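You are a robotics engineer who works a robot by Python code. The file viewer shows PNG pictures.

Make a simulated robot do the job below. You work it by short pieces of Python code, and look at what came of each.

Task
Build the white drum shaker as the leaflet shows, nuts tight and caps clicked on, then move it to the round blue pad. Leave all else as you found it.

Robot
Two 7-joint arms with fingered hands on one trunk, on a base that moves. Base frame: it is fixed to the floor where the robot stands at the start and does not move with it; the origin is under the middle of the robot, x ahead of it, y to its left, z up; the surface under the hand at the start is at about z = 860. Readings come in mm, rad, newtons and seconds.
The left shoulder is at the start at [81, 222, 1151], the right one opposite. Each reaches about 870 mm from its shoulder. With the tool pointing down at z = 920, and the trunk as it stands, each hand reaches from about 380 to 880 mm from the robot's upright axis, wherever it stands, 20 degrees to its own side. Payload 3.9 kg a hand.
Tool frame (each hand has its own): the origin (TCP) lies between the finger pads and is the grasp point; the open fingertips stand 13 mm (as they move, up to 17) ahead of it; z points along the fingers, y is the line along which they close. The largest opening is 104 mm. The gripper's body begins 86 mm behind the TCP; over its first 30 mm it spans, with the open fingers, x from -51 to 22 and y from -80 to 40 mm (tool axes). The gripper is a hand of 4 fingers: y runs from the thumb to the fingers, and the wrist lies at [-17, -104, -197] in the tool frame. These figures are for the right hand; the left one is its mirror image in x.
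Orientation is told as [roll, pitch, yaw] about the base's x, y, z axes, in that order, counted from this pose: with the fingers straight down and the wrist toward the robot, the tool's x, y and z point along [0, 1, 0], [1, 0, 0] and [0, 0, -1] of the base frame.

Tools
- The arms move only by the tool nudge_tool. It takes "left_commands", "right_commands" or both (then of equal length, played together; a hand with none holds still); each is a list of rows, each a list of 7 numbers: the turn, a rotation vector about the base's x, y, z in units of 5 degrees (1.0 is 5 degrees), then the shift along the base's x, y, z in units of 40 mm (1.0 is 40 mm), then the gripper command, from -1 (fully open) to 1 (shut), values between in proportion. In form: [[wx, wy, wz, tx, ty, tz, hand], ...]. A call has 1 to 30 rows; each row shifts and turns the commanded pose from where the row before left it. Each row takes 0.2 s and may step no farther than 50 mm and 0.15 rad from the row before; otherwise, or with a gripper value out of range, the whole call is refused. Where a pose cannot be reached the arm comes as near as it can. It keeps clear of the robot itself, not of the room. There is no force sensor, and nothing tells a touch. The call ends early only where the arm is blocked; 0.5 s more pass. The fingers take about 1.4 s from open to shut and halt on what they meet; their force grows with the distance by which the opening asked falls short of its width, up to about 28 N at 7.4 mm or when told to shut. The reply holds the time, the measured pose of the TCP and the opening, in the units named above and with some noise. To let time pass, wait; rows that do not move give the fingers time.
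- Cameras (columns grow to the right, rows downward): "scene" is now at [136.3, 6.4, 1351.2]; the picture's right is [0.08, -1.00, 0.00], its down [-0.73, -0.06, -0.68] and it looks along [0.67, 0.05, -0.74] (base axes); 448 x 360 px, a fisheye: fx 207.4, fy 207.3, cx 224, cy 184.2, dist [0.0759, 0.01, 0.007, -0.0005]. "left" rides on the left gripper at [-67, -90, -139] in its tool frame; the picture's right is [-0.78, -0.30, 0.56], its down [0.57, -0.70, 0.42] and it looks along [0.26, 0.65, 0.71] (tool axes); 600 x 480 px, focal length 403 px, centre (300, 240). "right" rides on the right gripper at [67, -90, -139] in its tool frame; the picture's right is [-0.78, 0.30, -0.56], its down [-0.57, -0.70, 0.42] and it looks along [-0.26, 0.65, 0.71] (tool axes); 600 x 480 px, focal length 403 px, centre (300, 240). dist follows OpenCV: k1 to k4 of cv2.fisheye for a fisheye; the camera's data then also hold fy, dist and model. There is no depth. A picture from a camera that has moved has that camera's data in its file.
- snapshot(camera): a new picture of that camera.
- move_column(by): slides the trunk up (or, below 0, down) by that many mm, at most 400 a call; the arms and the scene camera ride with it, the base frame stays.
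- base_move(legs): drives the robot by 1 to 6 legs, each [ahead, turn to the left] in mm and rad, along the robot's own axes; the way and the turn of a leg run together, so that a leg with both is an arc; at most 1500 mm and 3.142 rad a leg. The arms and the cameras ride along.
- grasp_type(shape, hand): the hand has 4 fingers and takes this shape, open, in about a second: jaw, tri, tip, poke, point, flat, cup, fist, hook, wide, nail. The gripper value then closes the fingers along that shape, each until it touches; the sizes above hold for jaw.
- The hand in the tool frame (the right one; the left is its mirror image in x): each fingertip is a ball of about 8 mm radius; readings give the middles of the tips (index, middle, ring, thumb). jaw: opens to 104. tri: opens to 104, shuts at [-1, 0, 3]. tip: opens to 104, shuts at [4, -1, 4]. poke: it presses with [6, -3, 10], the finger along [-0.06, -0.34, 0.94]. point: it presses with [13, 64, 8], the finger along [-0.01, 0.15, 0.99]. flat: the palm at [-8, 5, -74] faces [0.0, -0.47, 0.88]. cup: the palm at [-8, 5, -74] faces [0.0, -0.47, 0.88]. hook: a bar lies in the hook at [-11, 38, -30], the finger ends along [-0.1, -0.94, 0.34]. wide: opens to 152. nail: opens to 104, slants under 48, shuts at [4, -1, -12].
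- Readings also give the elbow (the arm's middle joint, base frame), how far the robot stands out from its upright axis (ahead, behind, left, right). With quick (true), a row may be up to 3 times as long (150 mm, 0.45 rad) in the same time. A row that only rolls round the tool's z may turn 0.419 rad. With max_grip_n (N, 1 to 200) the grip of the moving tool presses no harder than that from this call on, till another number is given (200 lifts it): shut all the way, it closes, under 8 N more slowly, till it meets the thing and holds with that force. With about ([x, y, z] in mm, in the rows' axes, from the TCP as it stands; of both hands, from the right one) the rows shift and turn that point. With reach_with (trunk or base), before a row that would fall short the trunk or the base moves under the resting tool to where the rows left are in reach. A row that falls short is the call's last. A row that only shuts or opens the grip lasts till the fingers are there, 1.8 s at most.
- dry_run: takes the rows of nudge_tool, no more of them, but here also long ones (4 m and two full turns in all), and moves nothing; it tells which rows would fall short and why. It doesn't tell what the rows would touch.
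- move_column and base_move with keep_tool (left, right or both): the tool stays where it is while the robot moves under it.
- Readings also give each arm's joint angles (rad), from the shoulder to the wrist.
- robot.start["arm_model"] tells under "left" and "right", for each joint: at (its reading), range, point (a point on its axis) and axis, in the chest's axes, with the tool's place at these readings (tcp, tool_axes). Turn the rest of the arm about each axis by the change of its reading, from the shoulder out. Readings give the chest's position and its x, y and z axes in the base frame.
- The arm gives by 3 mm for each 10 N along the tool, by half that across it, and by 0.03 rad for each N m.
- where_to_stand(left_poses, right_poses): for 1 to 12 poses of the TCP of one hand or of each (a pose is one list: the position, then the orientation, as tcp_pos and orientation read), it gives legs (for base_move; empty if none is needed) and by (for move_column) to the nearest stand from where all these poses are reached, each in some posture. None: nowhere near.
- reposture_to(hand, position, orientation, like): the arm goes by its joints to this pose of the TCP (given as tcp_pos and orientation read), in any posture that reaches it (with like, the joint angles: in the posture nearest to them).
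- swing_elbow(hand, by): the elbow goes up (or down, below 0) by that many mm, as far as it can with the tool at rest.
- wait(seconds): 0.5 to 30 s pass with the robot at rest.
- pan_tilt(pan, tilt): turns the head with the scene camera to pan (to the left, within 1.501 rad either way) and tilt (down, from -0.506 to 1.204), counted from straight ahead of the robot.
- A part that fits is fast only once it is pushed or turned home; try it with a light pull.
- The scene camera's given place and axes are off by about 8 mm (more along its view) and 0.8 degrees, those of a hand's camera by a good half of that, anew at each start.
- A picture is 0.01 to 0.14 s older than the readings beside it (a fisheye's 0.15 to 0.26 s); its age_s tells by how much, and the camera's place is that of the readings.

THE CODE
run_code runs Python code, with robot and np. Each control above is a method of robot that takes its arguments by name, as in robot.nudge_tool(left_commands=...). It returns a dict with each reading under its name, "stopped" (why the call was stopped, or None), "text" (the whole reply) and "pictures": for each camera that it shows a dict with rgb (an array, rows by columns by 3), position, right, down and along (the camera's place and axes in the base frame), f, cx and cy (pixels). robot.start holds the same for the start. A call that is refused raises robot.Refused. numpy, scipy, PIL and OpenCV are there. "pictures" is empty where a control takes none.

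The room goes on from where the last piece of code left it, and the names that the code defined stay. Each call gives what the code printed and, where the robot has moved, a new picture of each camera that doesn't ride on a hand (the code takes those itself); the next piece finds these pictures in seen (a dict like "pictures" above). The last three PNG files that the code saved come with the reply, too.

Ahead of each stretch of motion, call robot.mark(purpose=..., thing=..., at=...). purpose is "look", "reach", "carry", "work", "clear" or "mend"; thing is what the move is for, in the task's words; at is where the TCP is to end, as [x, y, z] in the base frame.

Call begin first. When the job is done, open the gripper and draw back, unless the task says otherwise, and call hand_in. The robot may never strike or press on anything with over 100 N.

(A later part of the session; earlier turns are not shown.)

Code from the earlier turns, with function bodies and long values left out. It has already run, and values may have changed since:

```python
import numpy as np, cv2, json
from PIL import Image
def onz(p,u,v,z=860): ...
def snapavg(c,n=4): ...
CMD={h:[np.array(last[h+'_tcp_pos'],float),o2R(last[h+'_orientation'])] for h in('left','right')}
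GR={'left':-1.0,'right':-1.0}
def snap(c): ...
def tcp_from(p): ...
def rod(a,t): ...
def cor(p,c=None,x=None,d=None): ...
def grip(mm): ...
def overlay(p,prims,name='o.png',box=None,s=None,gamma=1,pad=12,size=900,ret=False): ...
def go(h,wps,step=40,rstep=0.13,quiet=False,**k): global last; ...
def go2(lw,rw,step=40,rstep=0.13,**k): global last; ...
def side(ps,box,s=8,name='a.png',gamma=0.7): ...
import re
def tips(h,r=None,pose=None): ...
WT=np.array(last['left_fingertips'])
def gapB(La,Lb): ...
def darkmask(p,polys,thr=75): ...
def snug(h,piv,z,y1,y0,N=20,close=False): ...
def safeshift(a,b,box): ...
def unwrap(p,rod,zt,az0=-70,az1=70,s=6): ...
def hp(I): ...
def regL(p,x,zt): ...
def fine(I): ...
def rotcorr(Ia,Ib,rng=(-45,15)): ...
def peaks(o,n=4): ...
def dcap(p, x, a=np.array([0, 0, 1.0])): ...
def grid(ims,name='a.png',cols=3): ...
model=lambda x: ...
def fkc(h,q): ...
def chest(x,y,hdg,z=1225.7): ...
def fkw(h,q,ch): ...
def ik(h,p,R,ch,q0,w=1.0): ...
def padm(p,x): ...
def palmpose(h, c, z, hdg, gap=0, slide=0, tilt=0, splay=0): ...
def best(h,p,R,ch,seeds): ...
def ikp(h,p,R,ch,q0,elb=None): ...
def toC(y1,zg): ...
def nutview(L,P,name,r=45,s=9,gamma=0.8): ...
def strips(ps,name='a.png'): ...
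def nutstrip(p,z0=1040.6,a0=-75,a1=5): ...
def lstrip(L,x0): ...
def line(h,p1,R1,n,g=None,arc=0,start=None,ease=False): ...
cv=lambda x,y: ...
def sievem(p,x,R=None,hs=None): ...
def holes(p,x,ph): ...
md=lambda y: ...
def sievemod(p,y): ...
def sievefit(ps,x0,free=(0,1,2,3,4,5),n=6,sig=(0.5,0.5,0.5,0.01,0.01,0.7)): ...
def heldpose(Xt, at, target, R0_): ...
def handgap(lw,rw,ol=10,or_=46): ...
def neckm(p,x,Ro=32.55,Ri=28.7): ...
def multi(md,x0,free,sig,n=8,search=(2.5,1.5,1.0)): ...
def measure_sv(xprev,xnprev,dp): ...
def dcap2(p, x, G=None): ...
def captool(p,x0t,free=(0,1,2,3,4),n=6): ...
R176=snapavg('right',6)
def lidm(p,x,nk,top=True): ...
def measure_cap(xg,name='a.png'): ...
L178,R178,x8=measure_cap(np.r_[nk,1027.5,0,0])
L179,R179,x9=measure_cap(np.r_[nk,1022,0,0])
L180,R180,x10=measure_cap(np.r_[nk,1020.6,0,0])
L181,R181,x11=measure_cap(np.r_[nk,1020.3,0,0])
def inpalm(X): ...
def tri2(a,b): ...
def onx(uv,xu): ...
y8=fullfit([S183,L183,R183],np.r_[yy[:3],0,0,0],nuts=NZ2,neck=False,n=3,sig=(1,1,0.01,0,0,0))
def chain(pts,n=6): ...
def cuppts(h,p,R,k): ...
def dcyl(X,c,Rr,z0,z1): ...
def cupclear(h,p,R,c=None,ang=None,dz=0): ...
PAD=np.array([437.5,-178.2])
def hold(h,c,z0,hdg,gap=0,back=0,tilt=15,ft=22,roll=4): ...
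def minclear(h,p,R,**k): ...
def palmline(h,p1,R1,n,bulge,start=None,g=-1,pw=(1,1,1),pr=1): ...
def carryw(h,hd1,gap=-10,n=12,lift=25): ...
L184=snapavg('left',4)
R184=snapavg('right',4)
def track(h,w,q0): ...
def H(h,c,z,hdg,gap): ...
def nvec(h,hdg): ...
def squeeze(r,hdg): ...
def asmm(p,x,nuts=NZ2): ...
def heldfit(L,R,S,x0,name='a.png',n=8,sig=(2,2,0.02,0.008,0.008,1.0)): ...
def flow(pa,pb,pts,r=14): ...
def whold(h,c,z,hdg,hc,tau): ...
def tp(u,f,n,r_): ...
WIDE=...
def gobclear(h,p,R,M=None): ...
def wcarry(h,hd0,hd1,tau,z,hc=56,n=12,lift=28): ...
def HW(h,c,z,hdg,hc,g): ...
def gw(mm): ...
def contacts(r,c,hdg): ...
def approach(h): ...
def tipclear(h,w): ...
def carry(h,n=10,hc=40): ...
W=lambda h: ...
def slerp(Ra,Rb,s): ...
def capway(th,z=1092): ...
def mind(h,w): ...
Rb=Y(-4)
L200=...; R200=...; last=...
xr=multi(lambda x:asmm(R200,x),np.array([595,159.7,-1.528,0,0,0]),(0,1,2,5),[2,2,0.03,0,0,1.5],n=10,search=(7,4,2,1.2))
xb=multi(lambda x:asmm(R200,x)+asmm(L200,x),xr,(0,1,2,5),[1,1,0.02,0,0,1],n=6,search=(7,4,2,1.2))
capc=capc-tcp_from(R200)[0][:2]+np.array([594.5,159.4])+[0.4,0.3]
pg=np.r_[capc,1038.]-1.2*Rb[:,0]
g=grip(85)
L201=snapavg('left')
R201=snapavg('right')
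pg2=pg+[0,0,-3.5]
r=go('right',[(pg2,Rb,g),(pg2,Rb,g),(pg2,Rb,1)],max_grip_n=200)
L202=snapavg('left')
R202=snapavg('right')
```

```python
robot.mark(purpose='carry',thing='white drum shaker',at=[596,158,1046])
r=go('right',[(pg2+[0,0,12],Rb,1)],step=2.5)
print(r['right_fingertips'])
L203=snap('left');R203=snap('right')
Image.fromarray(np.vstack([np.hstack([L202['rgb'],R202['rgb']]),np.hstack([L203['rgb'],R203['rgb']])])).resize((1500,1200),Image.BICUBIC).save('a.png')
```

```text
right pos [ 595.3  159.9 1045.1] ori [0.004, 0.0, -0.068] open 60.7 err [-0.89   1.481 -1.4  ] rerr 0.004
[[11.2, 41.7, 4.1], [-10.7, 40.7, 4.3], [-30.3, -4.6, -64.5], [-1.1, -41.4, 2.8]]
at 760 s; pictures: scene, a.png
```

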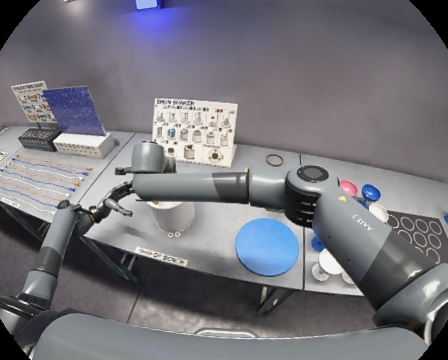

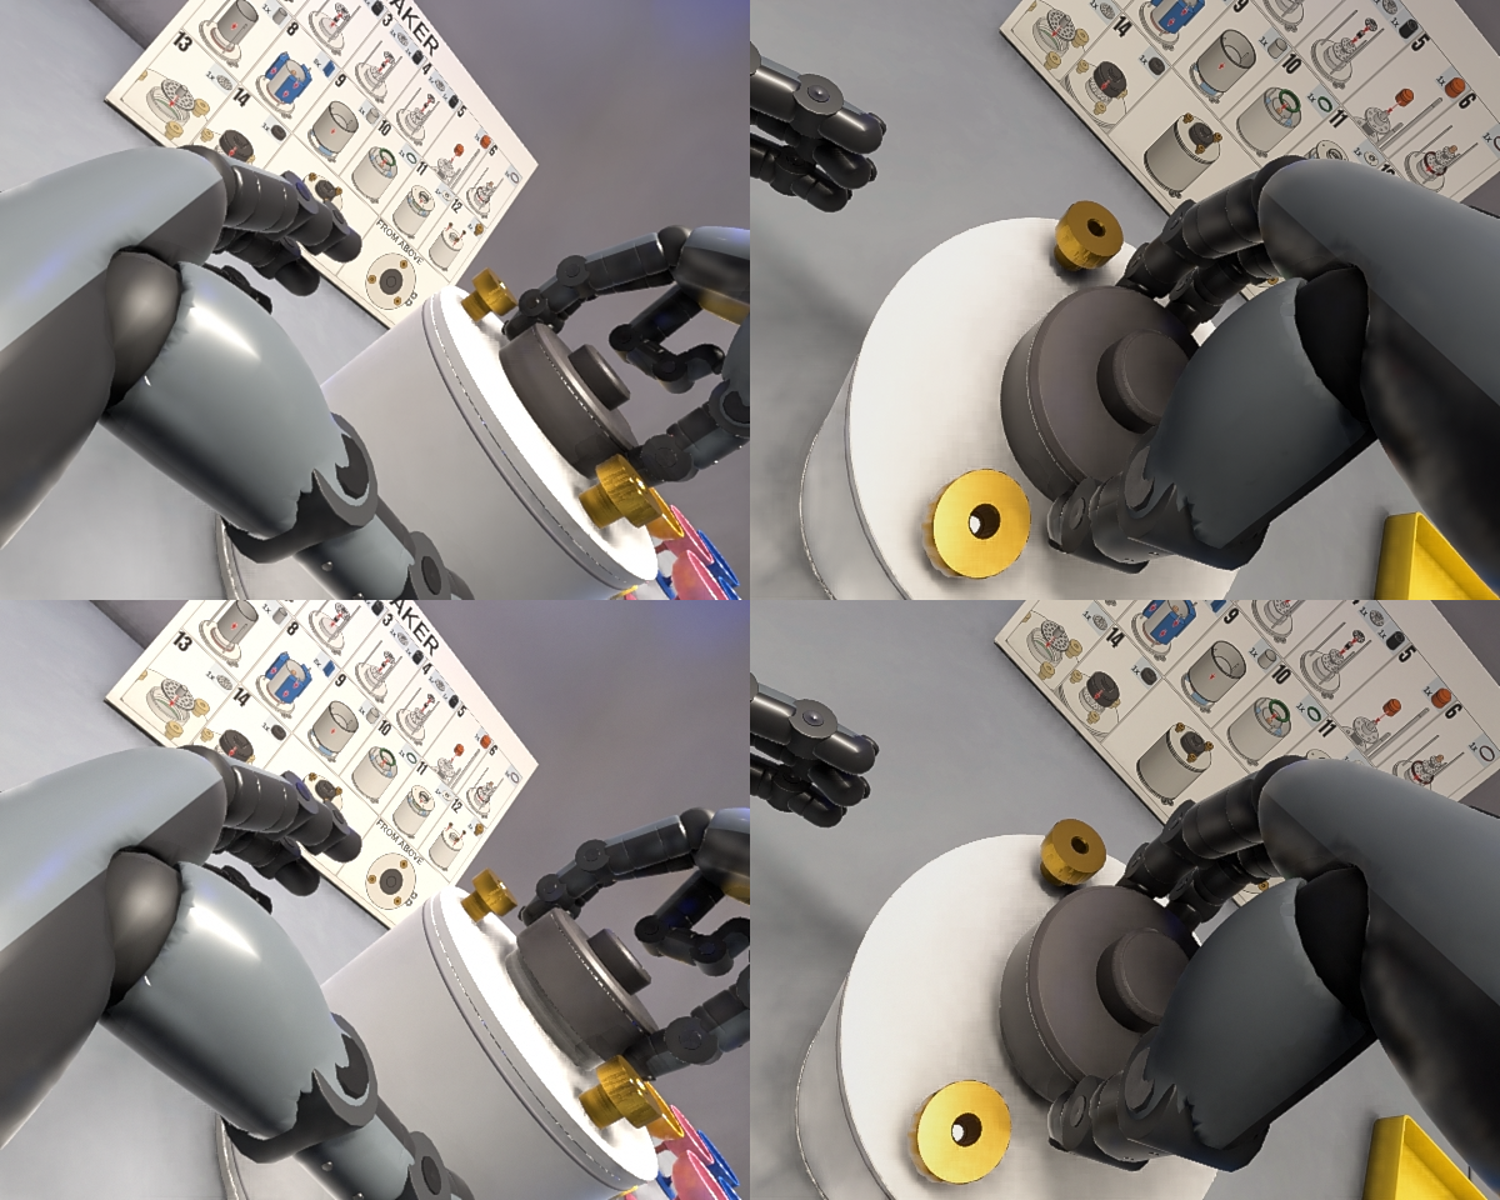

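```python
import linecache
ks=[k for k in linecache.cache if not k.startswith('/')]
print(len(ks),ks[-3:])
src={k:''.join(linecache.cache[k][2]) for k in ks if len(linecache.cache[k])>2}
for k,v in src.items():
    if re.search(r'[LR]1(78|79|80|81|82|83)\s*[=,]',v) and 'robot.' in v or ('R18' in v and 'cap' in v and 'mark' in v): print('-----',k);print(v[:2200])
```

```text
422 ['code419', 'code420', 'code421']
----- code377
robot.mark(purpose='work',thing='dark cap',at=P3(nk,1056.5).tolist())
p,R=CMD['right'];pz0=p.copy()
r=go('right',[(p+[0,0,-9],R,1,2.3)],max_grip_n=22);print(r['right_fingertips'])
L179,R179,x9=measure_cap(np.r_[nk,1022,0,0])
----- code380
p,R=CMD['right'];pn=np.r_[p[:2],1059.3]
robot.mark(purpose='clear',thing='dark cap',at=(pn+[0,0,26]).tolist())
r=go('right',[(pn,R,grip(44)),(pn,R,grip(44)),(pn+[0,0,10],R,grip(50)),(pn+[0,0,28],R,grip(60))],max_grip_n=22)
L182=snapavg('left',6)
robot.mark(purpose='reach',thing='white drum shaker',at=palmpose('left',ASM['c'],955,0)[0].tolist())
last=robot.grasp_type(shape='cup',hand='left');GR['left']=-1;print(last['left_fingertips'],last['left_opening'],last['left_tcp_pos'])
L183=snapavg('left',4);R183=snapavg('right',4);S183=snapavg('scene',5)
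save(L183,'a.png',s=1.7);save(R183,'b.png',s=2);save(S183,'c.png',s=6,box=(60,150,230,280))
F=np.array(last['left_fingertips'])-PALM*[-1,1,1];print(np.c_[F[:,0],F@PF,F@PN].round(1))
----- code421
import linecache
ks=[k for k in linecache.cache if not k.startswith('/')]
print(len(ks),ks[-3:])
src={k:''.join(linecache.cache[k][2]) for k in ks if len(linecache.cache[k])>2}
for k,v in src.items():
    if re.search(r'[LR]1(78|79|80|81|82|83)\s*[=,]',v) and 'robot.' in v or ('R18' in v and 'cap' in v and 'mark' in v): print('-----',k);print(v[:2200])
at 760 s; pictures: none, as the robot has not moved
```

```python
Z=[tcp_from(snap('right'))[0] for i in range(8)];print(np.array(Z)-CMD['right'][0]);print(tcp_from(R202)[0]-pg2,tcp_from(R201)[0]-pg,tcp_from(R203)[0]-CMD['right'][0])
L204=snapavg('left',6);R204=snapavg('right',6)
side([L202,L204],(365,215,545,430),s=5,name='a.png',gamma=0.7)
```

```text
[[1.989 0.312 0.645]
 [1.989 0.312 0.645]
 [1.989 0.312 0.645]
 [1.989 0.312 0.645]
 [1.989 0.312 0.645]
 [1.989 0.312 0.645]
 [1.989 0.312 0.645]
 [1.989 0.312 0.645]]
[-0.594  0.461  0.53 ] [-1.184  0.566  0.911] [1.989 0.312 0.645]
at 760 s; pictures: a.png
```

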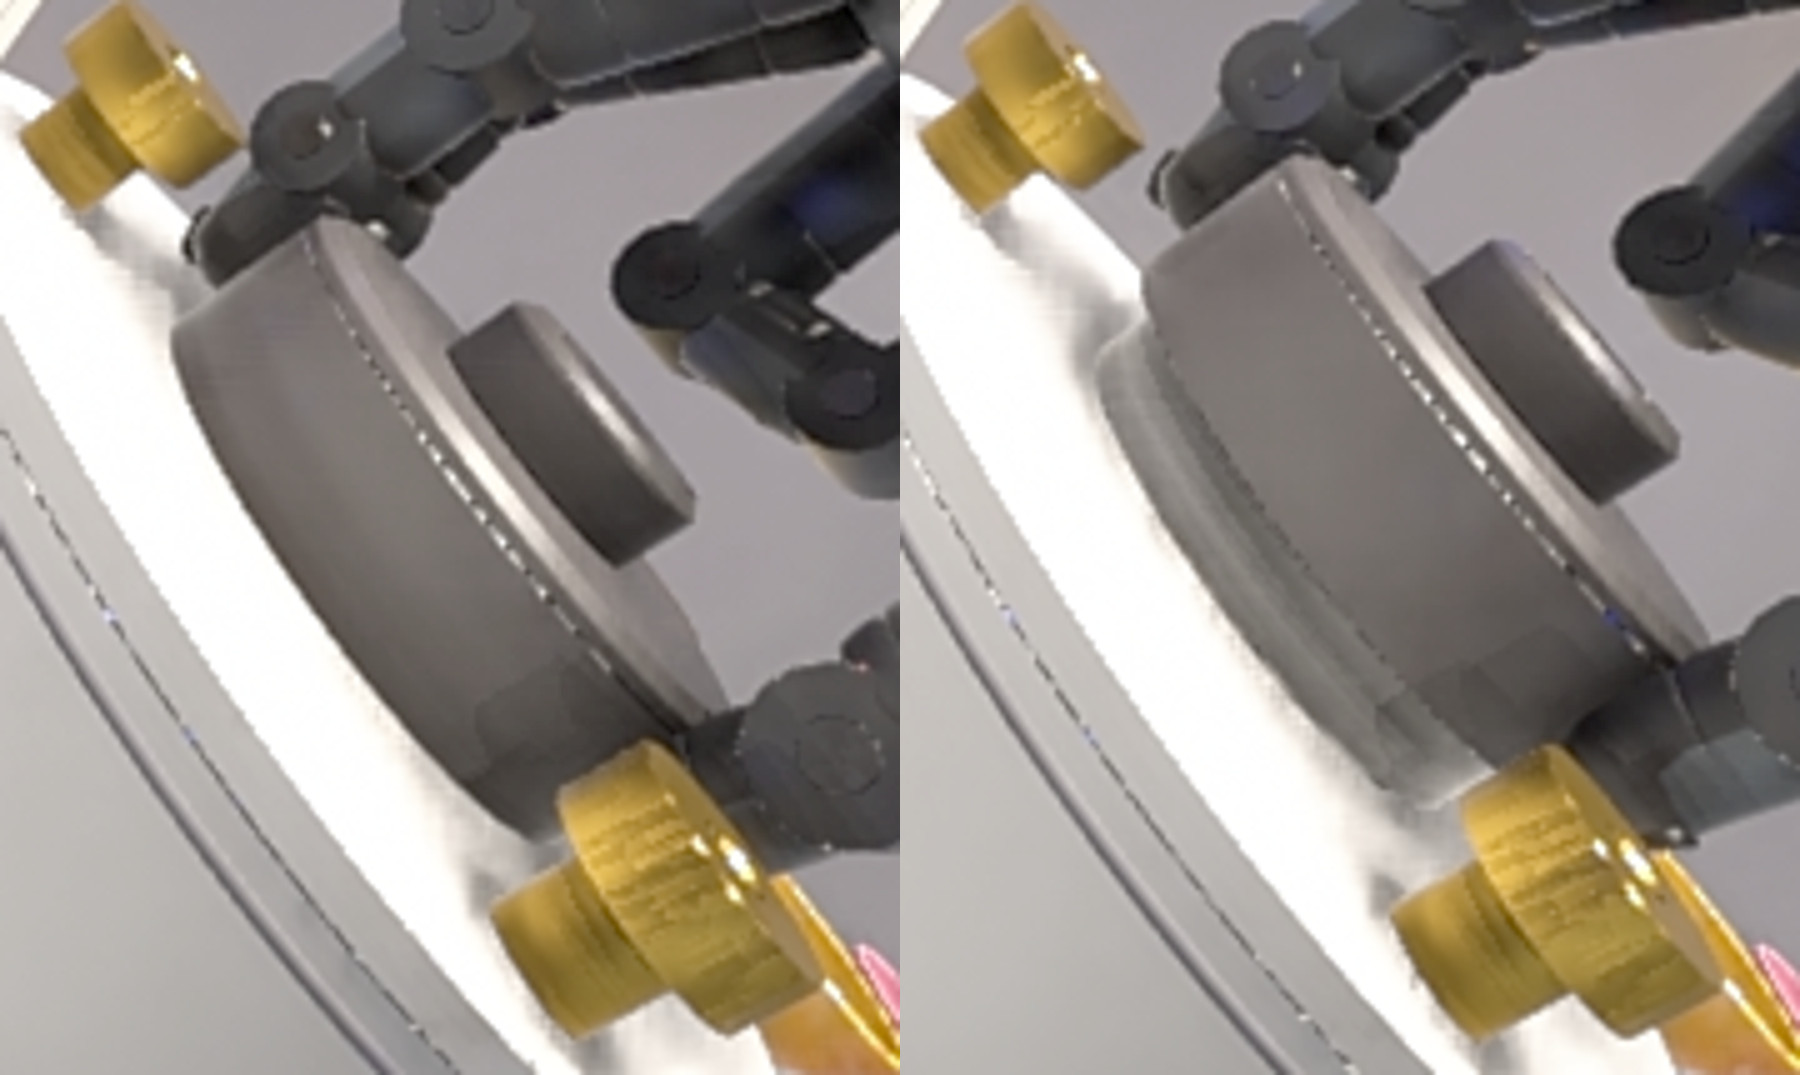

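```python
print('first press',x8[2],x9[2],x10[2],x11[2])
for p in (L201,L202,L204): print(tcp_from(p)[0].round(2))
def fixL(p):
    for k in('position','right','down','along'):p[k]=L200[k]
    p['dp']=np.zeros(6);return p
def lidonly(p,x): return asmm(p,x)[:-1]
def capL2(p,zg,name=None):
    fixL(p)
    xa=multi(lambda x:lidonly(p,x),xb,(0,1,2,5),[.5,.5,0.005,0,0,.5],n=3)
    x=multi(lambda x:dcap2(p,x),np.r_[xa[:2]+[-0.5,0.3],zg+xa[5],0,0],range(5),[0.7,0.7,0.9,0.01,0.01],n=10)
    print('shaker',xa[[0,1,5]].round(2),np.degrees(xa[2]).round(2),'cap rel',(x[:3]-[xa[0],xa[1],1020+xa[5]]).round(2),'tilt',(x[3:]*100).round(1))
    if name: overlay(p,dcap2(p,x)+lidonly(p,xa),name,box=(330,200,560,480),s=3.5)
    return xa,x
a0=capL2(L200,1020);a2=capL2(L202,1020);a4=capL2(L204,1031.5,'a.png')
```

```text
first press 1026.5001934259737 1021.3418646362335 1020.034452606155 1020.6398535406933
[585.77 280.42 997.11]
[586.16 280.32 996.98]
[586.43 280.37 997.81]
[(7309, [596.101, 159.652, -1.534, 0.0, 0.0, -1.922]), (6726, [597.378, 157.536, -1.51, 0.0, 0.0, -1.824]), (6720, [597.42, 157.452, -1.511, 0.0, 0.0, -1.803])]
[(3427, [595.616, 159.307, 1018.883, -0.001, 0.009]), (3427, [595.524, 159.364, 1018.881, -0.001, 0.009]), (3418, [595.37, 159.476, 1018.891, 0.0, 0.008])]
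shaker [596.1  159.65  -1.92] -87.91 cap rel [-0.48 -0.35  0.8 ] tilt [-0.1  0.9]
[(6938, [597.815, 157.424, -1.513, 0.0, 0.0, -1.967]), (6935, [597.837, 157.369, -1.513, 0.0, 0.0, -1.973]), (6926, [597.877, 157.259, -1.513, 0.0, 0.0, -1.959])]
[(3955, [595.933, 160.015, 1018.737, -0.002, 0.007]), (3954, [595.924, 160.024, 1018.738, -0.002, 0.006]), (3953, [595.92, 160.033, 1018.736, -0.002, 0.006])]
shaker [597.82 157.42  -1.97] -86.66 cap rel [-1.88  2.59  0.7 ] tilt [-0.2  0.7]
[(6844, [596.357, 159.559, -1.533, 0.0, 0.0, -2.286]), (6485, [597.627, 157.485, -1.511, 0.0, 0.0, -2.084]), (6402, [597.773, 157.264, -1.512, 0.0, 0.0, -2.087])]
[(3665, [597.052, 159.977, 1030.408, -0.006, 0.024]), (3665, [597.046, 159.982, 1030.413, -0.006, 0.024]), (3665, [597.076, 159.957, 1030.411, -0.006, 0.024])]
shaker [596.36 159.56  -2.29] -87.83 cap rel [ 0.7   0.42 12.69] tilt [-0.6  2.4]
Traceback (most recent call last):
  File "code425", line 14, in <module>
    a0=capL2(L200,1020);a2=capL2(L202,1020);a4=capL2(L204,1031.5,'a.png')
                                               ~~~~~^^^^^^^^^^^^^^^^^^^^^
  File "code425", line 12, in capL2
    if name: overlay(p,dcap2(p,x)+lidonly(p,xa),name,box=(330,200,560,480),s=3.5)
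             ~~~~~~~^^^^^^^^^^^^^^^^^^^^^^^^^^^^^^^^^^^^^^^^^^^^^^^^^^^^^^^^^^^^^
  File "code26", line 54, in overlay
    a=np.array(Image.fromarray(p['rgb']).crop(box).resize(((box[2]-box[0])*s,(box[3]-box[1])*s),Image.BICUBIC));a=np.ascontiguousarray((255*(a/255.)**gamma).astype(np.uint8))
               ~~~~~~~~~~~~~~~~~~~~~~~~~~~~~~~~~~~~~~~~~~^^^^^^^^^^^^^^^^^^^^^^^^^^^^^^^^^^^^^^^^^^^^^^^^^^^^^
TypeError: 'float' object cannot be interpreted as an integer
at 760 s; pictures: none, as the robot has not moved
```

```python
robot.mark(purpose='mend',thing='dark cap',at=pg2.round().tolist())
r=go('right',[(pg2+[-1.0,0,19],Rb,1)],step=4)
print(r['right_fingertips'])
L205=snapavg('left',6);R205=snapavg('right',6)
def capin(R,zg):
    R['dp']=np.zeros(6)
    xa=multi(lambda x:lidonly(R,x),xr,(0,1,2,5),[.7,.7,0.005,0,0,.7],n=5)
    x=multi(lambda x:dcap2(R,x),np.r_[xa[:2]+[-0.5,0.3],zg+xa[5],0,0],range(3),[0.7,0.7,0.9,0.01,0.01],n=6)
    t,Q=tcp_from(R)
    print('shaker',xa[[0,1,5]].round(2),np.degrees(xa[2]).round(2),'cap rel',(x[:3]-[xa[0],xa[1],1020+xa[5]]).round(2),'cap in tool',(Q.T@(x[:3]-t)).round(2),'axis in tool',(Q.T@(np.r_[xa[:2],1020+xa[5]]-t)).round(2))
    return xa,x
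b2=capin(R202,1020);b4=capin(R204,1031.5);b5=capin(R205,1038.5)
a5=capL2(L205,1038.5)
grid([overlay(L205,dcap2(L205,a5[1])+lidonly(L205,a5[0]),ret=True,box=(350,200,560,460),s=4),overlay(R205,dcap2(R205,b5[1])+lidonly(R205,b5[0]),ret=True,box=(120,170,360,470),s=3)],'a.png',cols=2)
```

```text
right pos [ 595.5  157.9 1054.6] ori [0.003, 0.002, -0.068] open 59.6 err [ 0.31  -0.519  1.1  ] rerr 0.004
[[11.2, 41.7, 4.1], [-10.7, 40.7, 4.3], [-30.3, -4.6, -64.5], [0.0, -41.4, 3.5]]
[(5057, [596.685, 160.332, -1.534, 0.0, 0.0, -0.123]), (4205, [597.635, 159.505, -1.521, 0.0, 0.0, -0.605]), (4188, [598.158, 159.118, -1.515, 0.0, 0.0, -0.944])]
[(2479, [596.257, 160.118, 1019.934, 0.0, 0.0]), (2479, [596.256, 160.118, 1019.934, 0.0, 0.0]), (2479, [596.259, 160.116, 1019.929, 0.0, 0.0])]
shaker [596.69 160.33  -0.12] -87.91 cap rel [-0.43 -0.21  0.06] cap in tool [ 1.27  0.61 15.1 ] axis in tool [ 1.51  1.02 15.15]
[(4660, [597.483, 159.687, -1.515, 0.0, 0.0, 1.644]), (4653, [597.487, 159.703, -1.516, 0.0, 0.0, 1.649]), (4635, [597.527, 159.728, -1.515, 0.0, 0.0, 1.646])]
[(2142, [598.676, 160.297, 1032.437, 0.0, 0.0]), (2138, [598.725, 160.311, 1032.361, 0.0, 0.0]), (2126, [598.66, 160.333, 1032.437, 0.0, 0.0])]
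shaker [597.48 159.69   1.64] -86.82 cap rel [ 1.19  0.61 10.79] cap in tool [ 1.58  0.39 14.71] axis in tool [ 0.88 -0.76 25.5 ]
[(5459, [596.933, 159.965, -1.534, 0.0, 0.0, 0.965]), (5332, [596.893, 159.558, -1.536, 0.0, 0.0, -0.24]), (5314, [596.868, 159.548, -1.536, 0.0, 0.0, -0.236])]
[(2314, [597.025, 159.439, 1039.719, 0.0, 0.0]), (2312, [597.045, 159.424, 1039.676, 0.0, 0.0]), (2312, [597.062, 159.423, 1039.663, 0.0, 0.0])]
shaker [596.93 159.97   0.96] -87.87 cap rel [ 0.09 -0.53 18.75] cap in tool [ 1.8   1.12 15.53] axis in tool [ 2.31  1.02 34.29]
[(7331, [596.289, 159.413, -1.535, 0.0, 0.0, -2.058]), (7327, [596.27, 159.439, -1.535, 0.0, 0.0, -2.057]), (6786, [597.667, 157.15, -1.507, 0.0, 0.0, -1.881])]
[(3987, [596.362, 159.719, 1037.479, -0.004, 0.024]), (3987, [596.346, 159.735, 1037.471, -0.004, 0.023]), (3985, [596.41, 159.672, 1037.471, -0.004, 0.024])]
shaker [596.29 159.41  -2.06] -87.95 cap rel [ 0.07  0.31 19.54] tilt [-0.4  2.4]
at 761 s; pictures: scene, a.png
```

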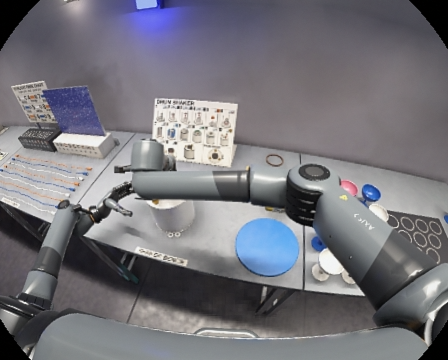

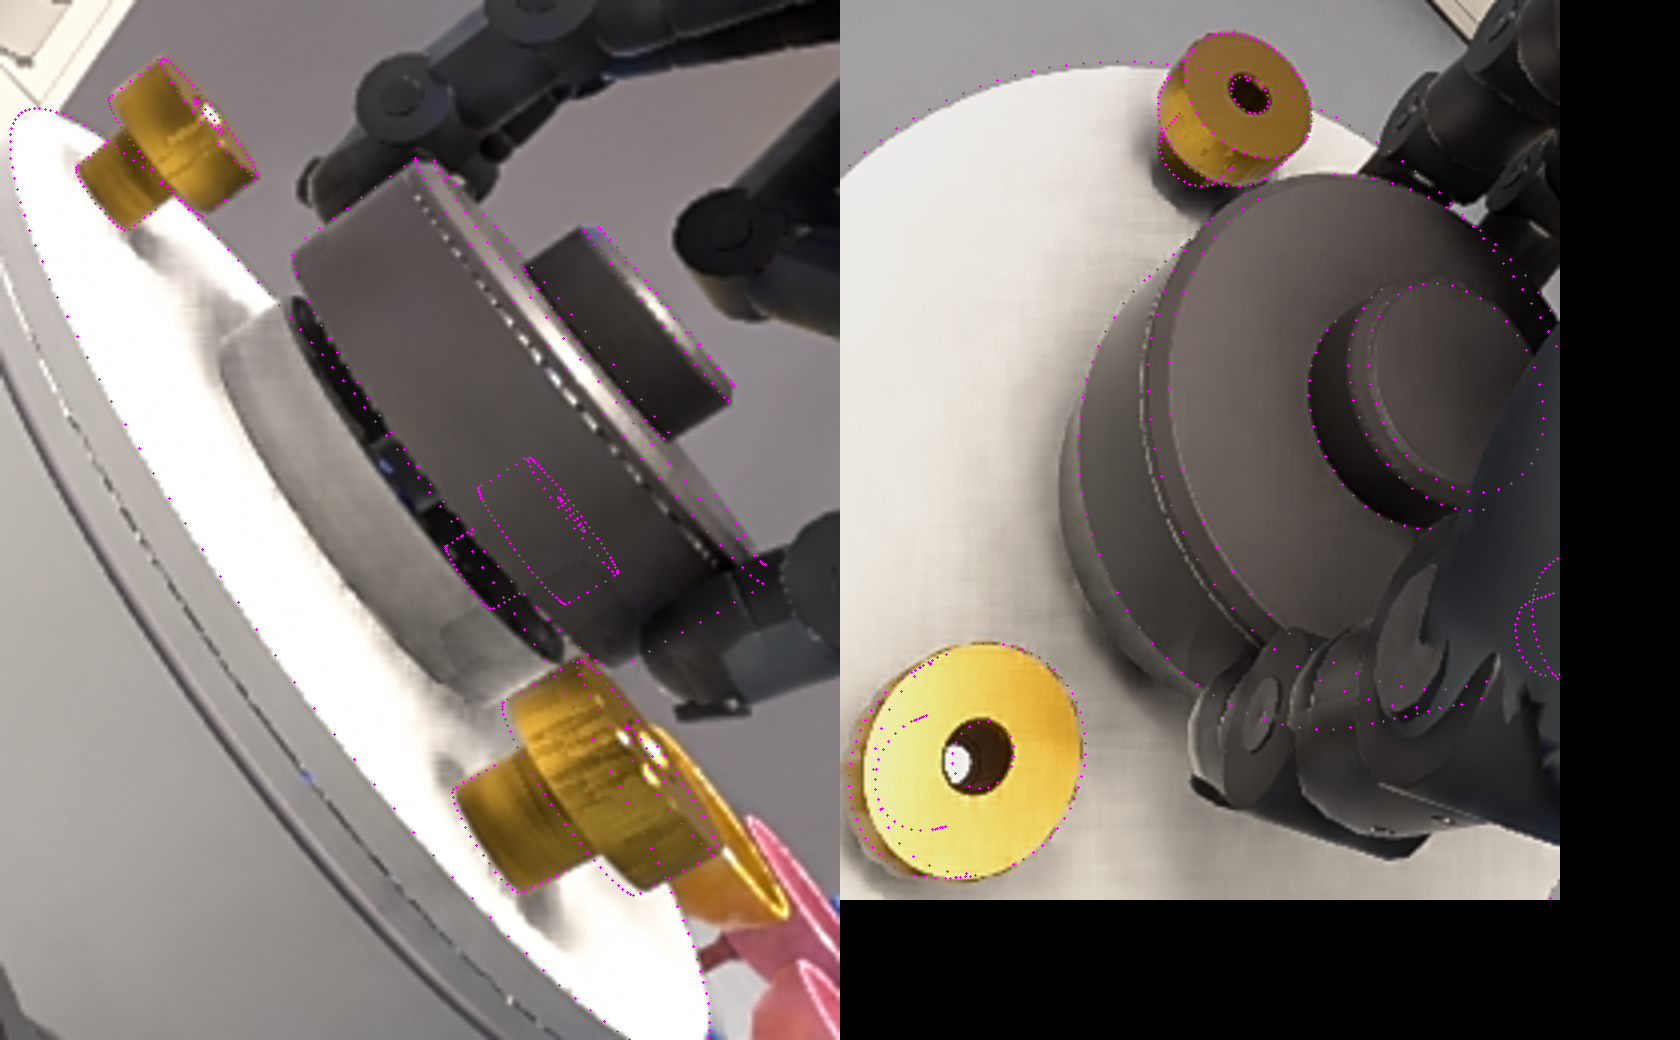

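```python
Rb2=rod([1,0,0],0.010)@Rb
pk=pg2+[-1.3,-0.3,0]
r=go('right',[(pk+[0,0,15],Rb2,1),(pk+[0,0,5],Rb2,1,2.5)])
L206=snapavg('left',6);R206=snapavg('right',6)
a6=capL2(L206,1024.5);b6=capin(R206,1024.5);print(r['right_fingertips'])
side([L202,L206],(365,215,545,430),s=4,name='a.png',gamma=0.7)
```

```text
right pos [ 595.9  158.3 1040.3] ori [0.011, 0.003, -0.068] open 59.6 err [1.01  0.181 0.8  ] rerr 0.003
[(7314, [596.257, 159.334, -1.529, 0.0, 0.0, -2.046]), (7300, [596.252, 159.281, -1.53, 0.0, 0.0, -2.08]), (6978, [597.352, 157.451, -1.514, 0.0, 0.0, -1.727])]
[(3566, [595.712, 160.523, 1024.598, -0.003, 0.014]), (3564, [595.713, 160.532, 1024.605, -0.004, 0.014]), (3563, [595.71, 160.509, 1024.6, -0.004, 0.014])]
shaker [596.26 159.33  -2.05] -87.61 cap rel [-0.55  1.19  6.64] tilt [-0.3  1.4]
[(5570, [595.378, 159.482, -1.54, 0.0, 0.0, 0.844]), (5349, [596.247, 158.96, -1.535, 0.0, 0.0, 0.064]), (5347, [596.25, 158.955, -1.535, 0.0, 0.0, 0.064])]
[(2274, [596.349, 158.677, 1025.182, 0.0, 0.0]), (2268, [596.241, 158.702, 1025.301, 0.0, 0.0]), (2267, [596.226, 158.7, 1025.325, 0.0, 0.0])]
shaker [595.38 159.48   0.84] -88.26 cap rel [ 0.97 -0.81  4.34] cap in tool [ 1.66  1.07 15.35] axis in tool [ 2.37  0.06 19.7 ]
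[[11.2, 41.7, 4.1], [-10.7, 40.7, 4.3], [-30.3, -4.6, -64.5], [0.0, -41.4, 3.5]]
at 762 s; pictures: scene, a.png
```

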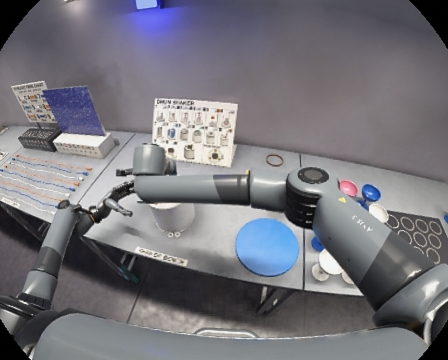

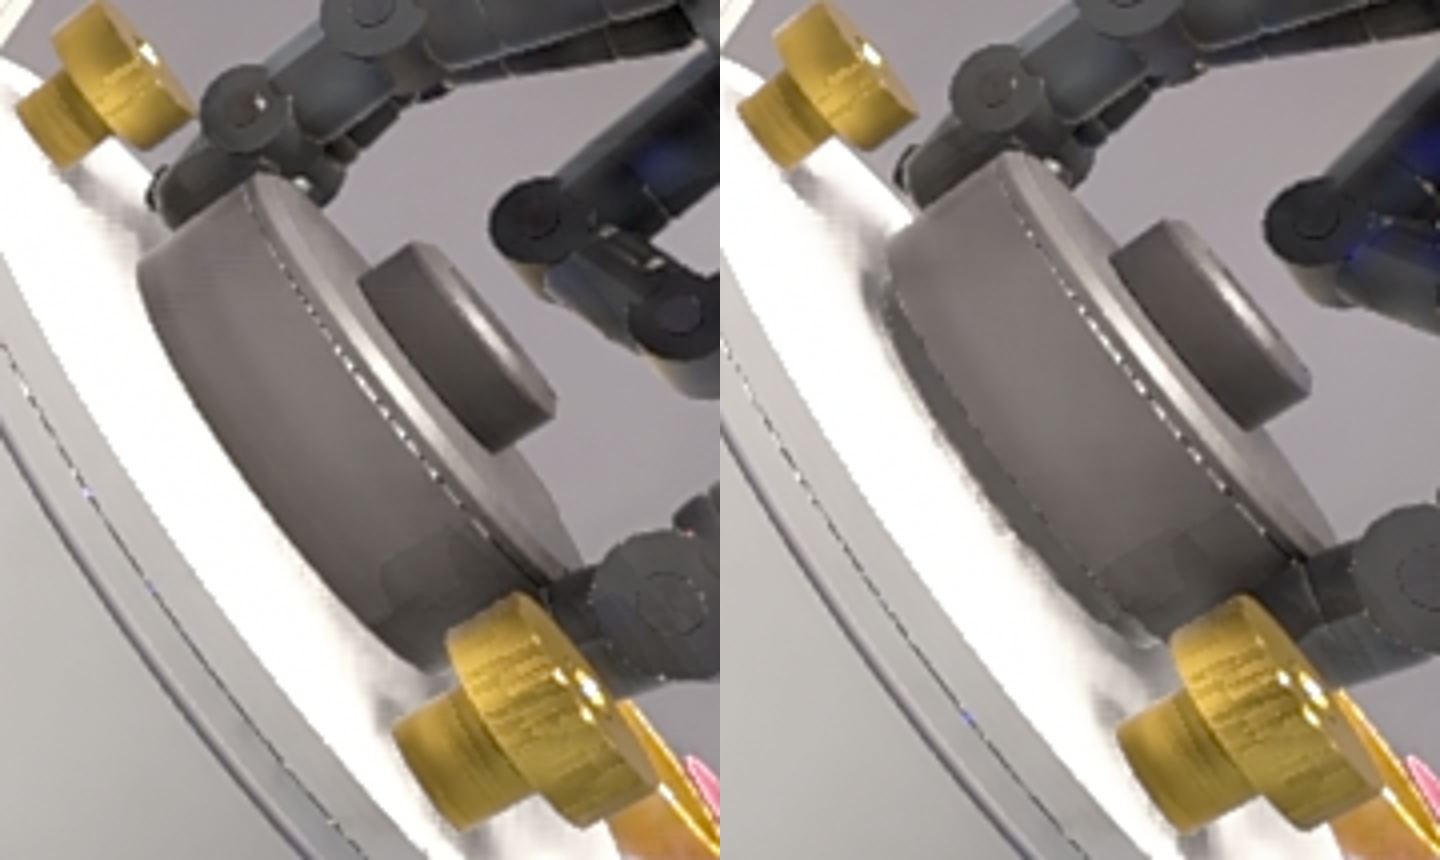

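```python
robot.mark(purpose='work',thing='dark cap',at=pk.round().tolist())
r=go('right',[(pk+[0,0,-11],Rb2,1,2.0)])
L207=snapavg('left',6);R207=snapavg('right',6)
a7=capL2(L207,1020);b7=capin(R207,1020);print(r['right_fingertips'],tcp_from(R207)[0])
side([L202,L207],(365,215,545,430),s=5,name='a.png',gamma=0.7)
```

```text
right pos [ 595.1  157.5 1034. ] ori [0.013, -0.006, -0.067] open 59.2 err [ 0.21  -0.619 10.5  ] rerr 0.008
[(6863, [596.974, 161.812, -1.492, 0.0, 0.0, -2.172]), (6488, [597.18, 161.572, -1.488, 0.0, 0.0, -2.05]), (5996, [596.837, 162.249, -1.52, 0.0, 0.0, -1.551])]
[(3974, [597.578, 161.177, 1017.949, -0.002, 0.007]), (3974, [597.562, 161.197, 1017.96, -0.002, 0.008]), (3973, [597.567, 161.181, 1017.949, -0.002, 0.007])]
shaker [596.97 161.81  -2.17] -85.49 cap rel [ 0.6  -0.64  0.12] tilt [-0.2  0.7]
[(4684, [597.124, 160.234, -1.526, 0.0, 0.0, 0.376]), (4683, [597.123, 160.241, -1.526, 0.0, 0.0, 0.373]), (4655, [596.615, 159.902, -1.52, 0.0, 0.0, 0.795])]
[(2547, [596.886, 160.223, 1020.12, 0.0, 0.0]), (2547, [596.888, 160.221, 1020.11, 0.0, 0.0]), (2546, [596.889, 160.218, 1020.108, 0.0, 0.0])]
shaker [597.12 160.23   0.38] -87.43 cap rel [-0.24 -0.01 -0.26] cap in tool [ 1.57  0.95 14.03] axis in tool [ 1.61  1.19 13.78]
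[[11.2, 41.7, 4.1], [-10.7, 40.7, 4.3], [-30.3, -4.6, -64.5], [0.0, -41.4, 3.5]] [ 595.725  158.516 1034.122]
at 764 s; pictures: scene, a.png
```

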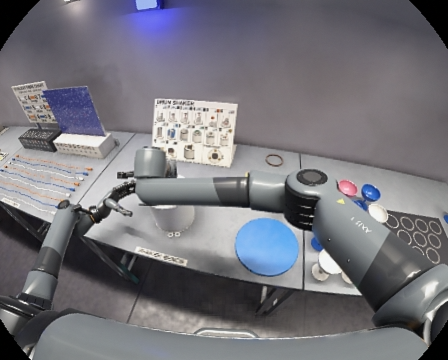

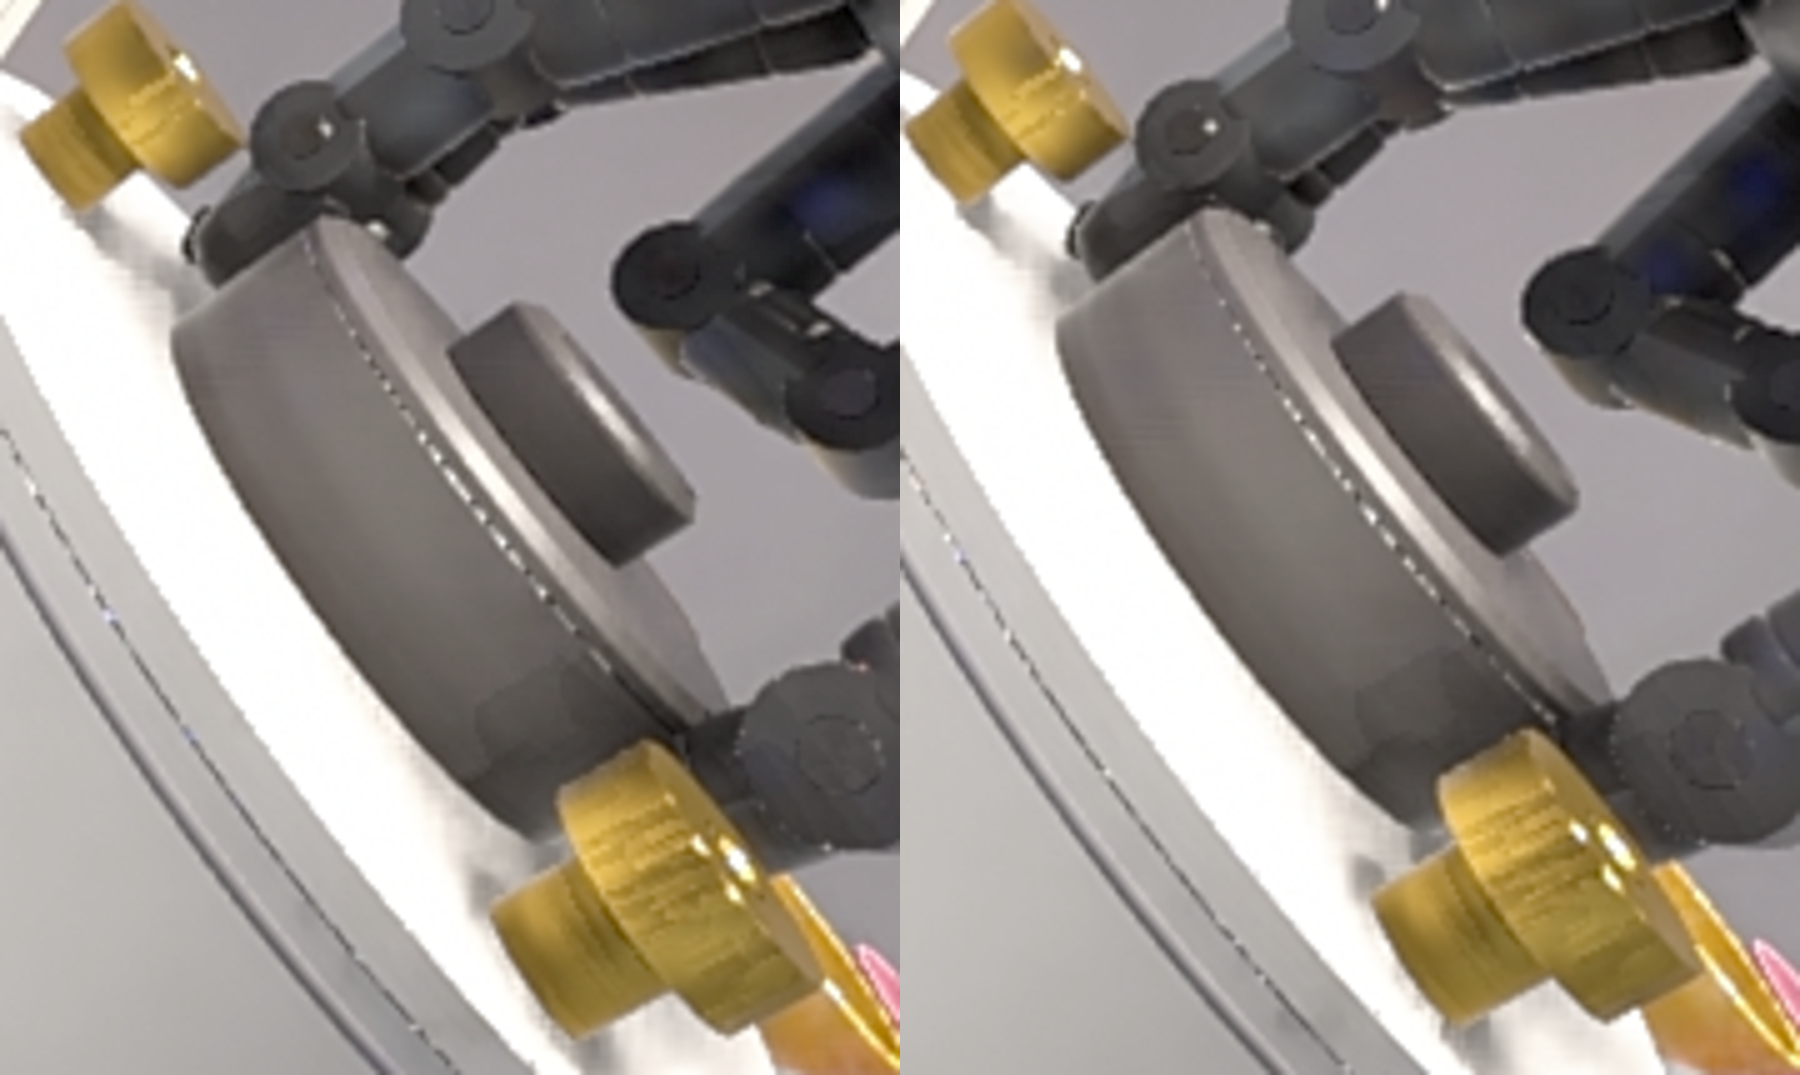

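```python
r=go('right',[(pk+[0,0,-0.5],Rb2,1,3.5),(pk+[0,0,2.2],Rb2,1,1.4)])
L208=snapavg('left',6);R208=snapavg('right',6)
a8=capL2(L208,1020);b8=capin(R208,1020);print(r['right_fingertips'],tcp_from(R208)[0])
side([L202,L208],(365,215,545,430),s=5,name='a.png',gamma=0.7)
pts=[(392,232),(487,397),(440,318),(478,300),(463,345),(408,290)]
print('nutA nutB capfoot knob cap cap');print(flow(L202,L208,pts).round(2).tolist());print(flow(L202,L207,pts).round(2).tolist())
pts=[(270,188),(185,418),(205,310),(283,290),(330,235)]
print(flow(R202,R208,pts).round(2).tolist());print(flow(R202,R207,pts).round(2).tolist())
```

```text
right pos [ 594.3  159.  1035. ] ori [0.01, 0.002, -0.068] open 59.3 err [-0.59   0.881 -1.7  ] rerr 0.002
[(6996, [597.206, 157.701, -1.514, 0.0, 0.0, -1.805]), (6983, [597.226, 157.647, -1.514, 0.0, 0.0, -1.804]), (6952, [597.275, 157.608, -1.514, 0.0, 0.0, -1.786])]
[(4039, [595.735, 159.906, 1018.904, -0.004, 0.007]), (4038, [595.714, 159.925, 1018.902, -0.004, 0.007]), (4037, [595.724, 159.925, 1018.902, -0.004, 0.007])]
shaker [597.21 157.7   -1.8 ] -86.76 cap rel [-1.47  2.2   0.71] tilt [-0.4  0.7]
[(5388, [596.017, 159.791, -1.541, 0.0, 0.0, 1.117]), (5095, [596.944, 159.242, -1.535, 0.0, 0.0, 0.315]), (5086, [596.971, 159.236, -1.536, 0.0, 0.0, 0.268])]
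[(2550, [596.655, 158.914, 1020.327, 0.0, 0.0]), (2550, [596.659, 158.91, 1020.316, 0.0, 0.0]), (2548, [596.64, 158.914, 1020.343, 0.0, 0.0])]
shaker [596.02 159.79   1.12] -88.3 cap rel [ 0.64 -0.88 -0.79] cap in tool [ 1.48  1.07 15.35] axis in tool [ 2.31  0.37 14.56]
[[11.2, 41.7, 4.1], [-10.7, 40.7, 4.3], [-30.3, -4.6, -64.5], [0.0, -41.4, 3.5]] [ 595.51   157.39  1035.663]
nutA nutB capfoot knob cap cap
[[0.49000000953674316, 0.4000000059604645], [0.8399999737739563, 0.8799999952316284], [0.5099999904632568, 0.9599999785423279], [0.5299999713897705, 0.20000000298023224], [1.0199999809265137, 1.0800000429153442], [0.5099999904632568, 0.3499999940395355]]
[[-3.240000009536743, -1.5299999713897705], [-3.869999885559082, -2.4200000762939453], [-0.2800000011920929, 3.380000114440918], [-3.690000057220459, -2.240000009536743], [-2.4800000190734863, -0.28999999165534973], [-2.950000047683716, -1.1399999856948853]]
[[-1.25, -0.4699999988079071], [-0.8700000047683716, -0.8500000238418579], [-0.44999998807907104, -0.36000001430511475], [-0.7200000286102295, -0.9599999785423279], [0.14000000059604645, -0.20000000298023224]]
[[-0.5799999833106995, -1.4800000190734863], [0.25, -2.930000066757202], [0.4000000059604645, -1.2599999904632568], [0.3400000035762787, -2.7200000286102295], [0.7900000214576721, -1.0299999713897705]]
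at 765 s; pictures: scene, a.png
```

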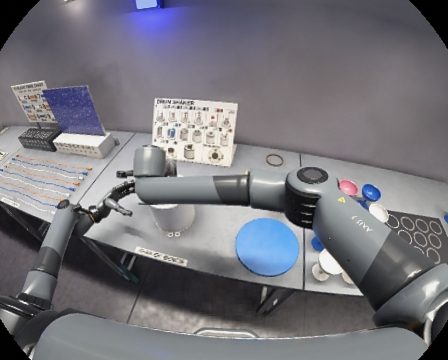

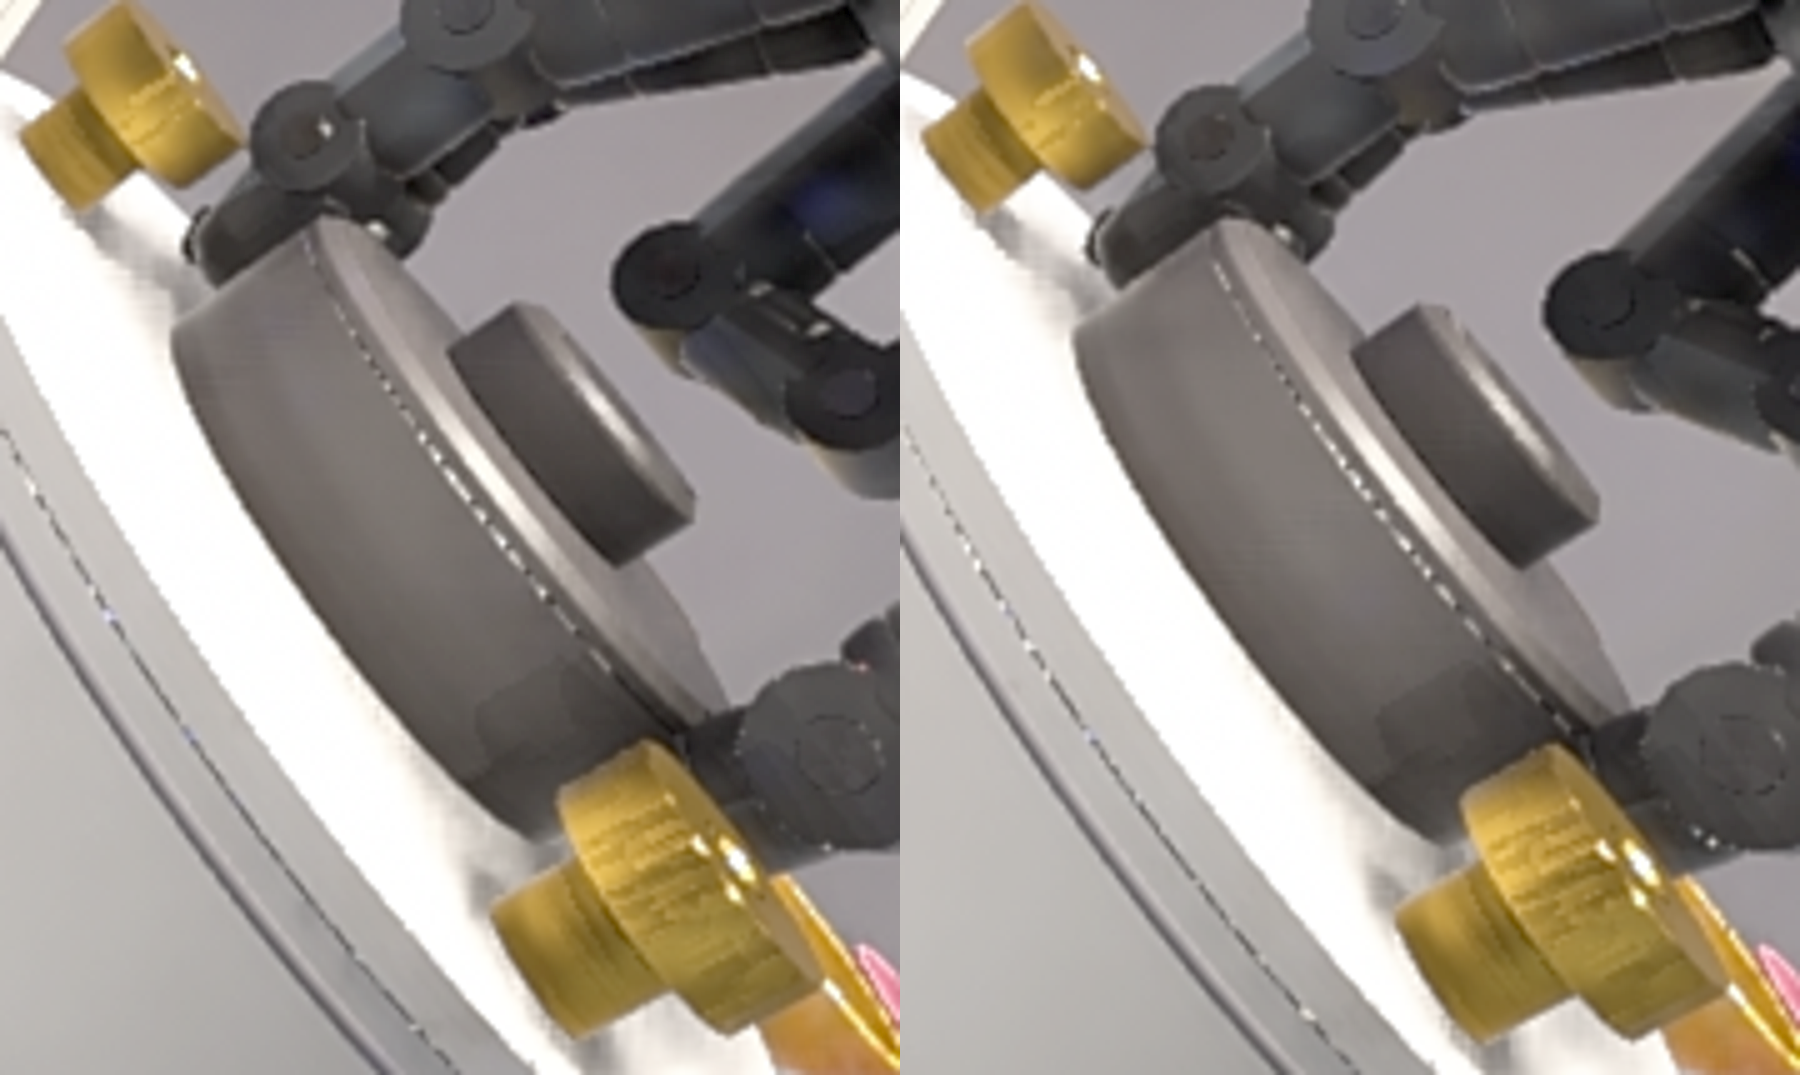

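```python
q=cor(R202)
for n,(u,v),z in(('dip joint',(58,80),1018),('tip',(90,110),1010),('nail end',(107,112),1010),('nail root',(103,98),1010)):print(n,onz(q,u,v,z).round(1))
print(WT,WIDE['thumb'][[0,-1]],WIDE['index'][[0,-1]])
side([R202],(0,40,130,190),s=7,name='a.png',gamma=0.6)
cs=np.array([596.3,159.6]);HN=2.0
def NW(h,c,z,hdg,a,g,out=0,up=0):
    p,R=whold(h,c,z,hdg,31 if h=='left' else 62,90-a);return (p-1.6*R[:,1]-R[:,2]*out+[0,0,up],R,g)
chN=(np.array(last['chest position']),np.array(last['chest axes']).T)
for a,b in((15,28),(20,25)):
  for h1 in(2,-10,-22):
    W_={}
    for h,an,z in(('left',a,1026),('right',b,1037)):
        W_[h]=[NW(h,cs,z,HN,an,GR[h],up=45),NW(h,cs,z,HN,an,GR[h]),NW(h,cs,z+22,HN,an,GR[h])]+[NW(h,cs+(PAD-cs)*s,z+22,HN+(h1-HN)*s,an,GR[h]) for s in(.25,.5,.75,1)]+[NW(h,PAD,z+7,h1,an,GR[h]),NW(h,PAD,z+60,h1,an,GR[h])]
    print(a,b,h1,go2(W_['left'],W_['right'],step=60,rstep=0.2,dry=True).split('\n')[0][:260],handgap(W_['left'][1:2],W_['right'][1:2],130,24))
    for h in W_:print('  ',h,track(h,W_[h],last[h+'_joint angles'])[[1,7]].round(2).tolist())
```

```text
dip joint [ 648.3  295.3 1018. ]
tip [ 650.7  280.6 1010. ]
nail end [ 655.4  275.  1010. ]
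nail root [ 661.5  280.5 1010. ]
[[-15.1  81.4 -14.2]
 [ 11.6  83.7 -13.1]
 [ 36.9  84.2 -16.8]
 [ -0.3 -84.  -15. ]] [[ 13.    -32.499 -95.093  16.   ]
 [  0.    -66.     -1.      8.   ]] [[ 13.     30.536 -75.139  10.   ]
 [ 13.     66.      0.      8.   ]]
15 28 2 every row is in reach [16]
   left [[0.1, 0.78, -0.24, 2.09, 0.54, -1.23, 0.85], [0.44, 0.18, -1.05, 2.0, -0.14, -1.69, 1.45]]
   right [[1.05, 0.43, -1.26, 1.63, 0.57, -0.9, 1.55], [0.63, 1.7, -1.17, 2.37, 0.83, -0.31, 1.28]]
15 28 -10 every row is in reach [16]
   left [[0.1, 0.78, -0.24, 2.09, 0.54, -1.23, 0.85], [0.45, 0.25, -1.01, 2.04, 0.0, -1.56, 1.28]]
   right [[1.05, 0.43, -1.26, 1.63, 0.57, -0.9, 1.55], [0.41, 1.72, -1.04, 2.43, 0.33, -0.42, 1.83]]
15 28 -22 right hand would fall short: row 15, 16, 17, 18, 19 (row 15: the arm would meet the robot's body; short by 20.0 mm and 0.0 rad; another posture of the arm reaches the last pose; with reach_with the robot looks for a place from which the rows are in reach) [16]
   left [[0.1, 0.78, -0.24, 2.09, 0.54, -1.23, 0.85], [0.47, 0.31, -0.95, 2.05, 0.17, -1.44, 1.08]]
   right [[1.05, 0.43, -1.26, 1.63, 0.57, -0.9, 1.55], [0.12, 1.65, -0.79, 2.51, 0.18, -0.67, 2.03]]
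20 25 2 every row is in reach [21]
   left [[0.06, 0.75, -0.19, 2.09, 0.6, -1.18, 0.83], [0.36, 0.18, -1.03, 2.04, -0.17, -1.6, 1.45]]
   right [[1.08, 0.42, -1.28, 1.62, 0.58, -0.94, 1.55], [0.65, 1.7, -1.18, 2.38, 0.77, -0.37, 1.31]]
20 25 -10 every row is in reach [21]
   left [[0.06, 0.75, -0.19, 2.09, 0.6, -1.18, 0.83], [0.38, 0.26, -0.97, 2.07, -0.0, -1.48, 1.27]]
   right [[1.08, 0.42, -1.28, 1.62, 0.58, -0.94, 1.55], [0.48, 1.72, -1.09, 2.45, 0.36, -0.49, 1.79]]
20 25 -22 right hand would fall short: row 15, 16, 17, 18 (row 15: the arm would meet the robot's body; short by 13.0 mm and 0.0 rad; another posture of the arm reaches the last pose; with reach_with the robot looks for a place from which the rows are in reach) [21]
   left [[0.06, 0.75, -0.19, 2.09, 0.6, -1.18, 0.83], [0.41, 0.31, -0.91, 2.07, 0.2, -1.37, 1.07]]
   right [[1.08, 0.42, -1.28, 1.62, 0.58, -0.94, 1.55], [-0.27, 0.27, -0.22, 2.49, 0.2, -1.4, 0.72]]
at 765 s; pictures: scene, a.png
```

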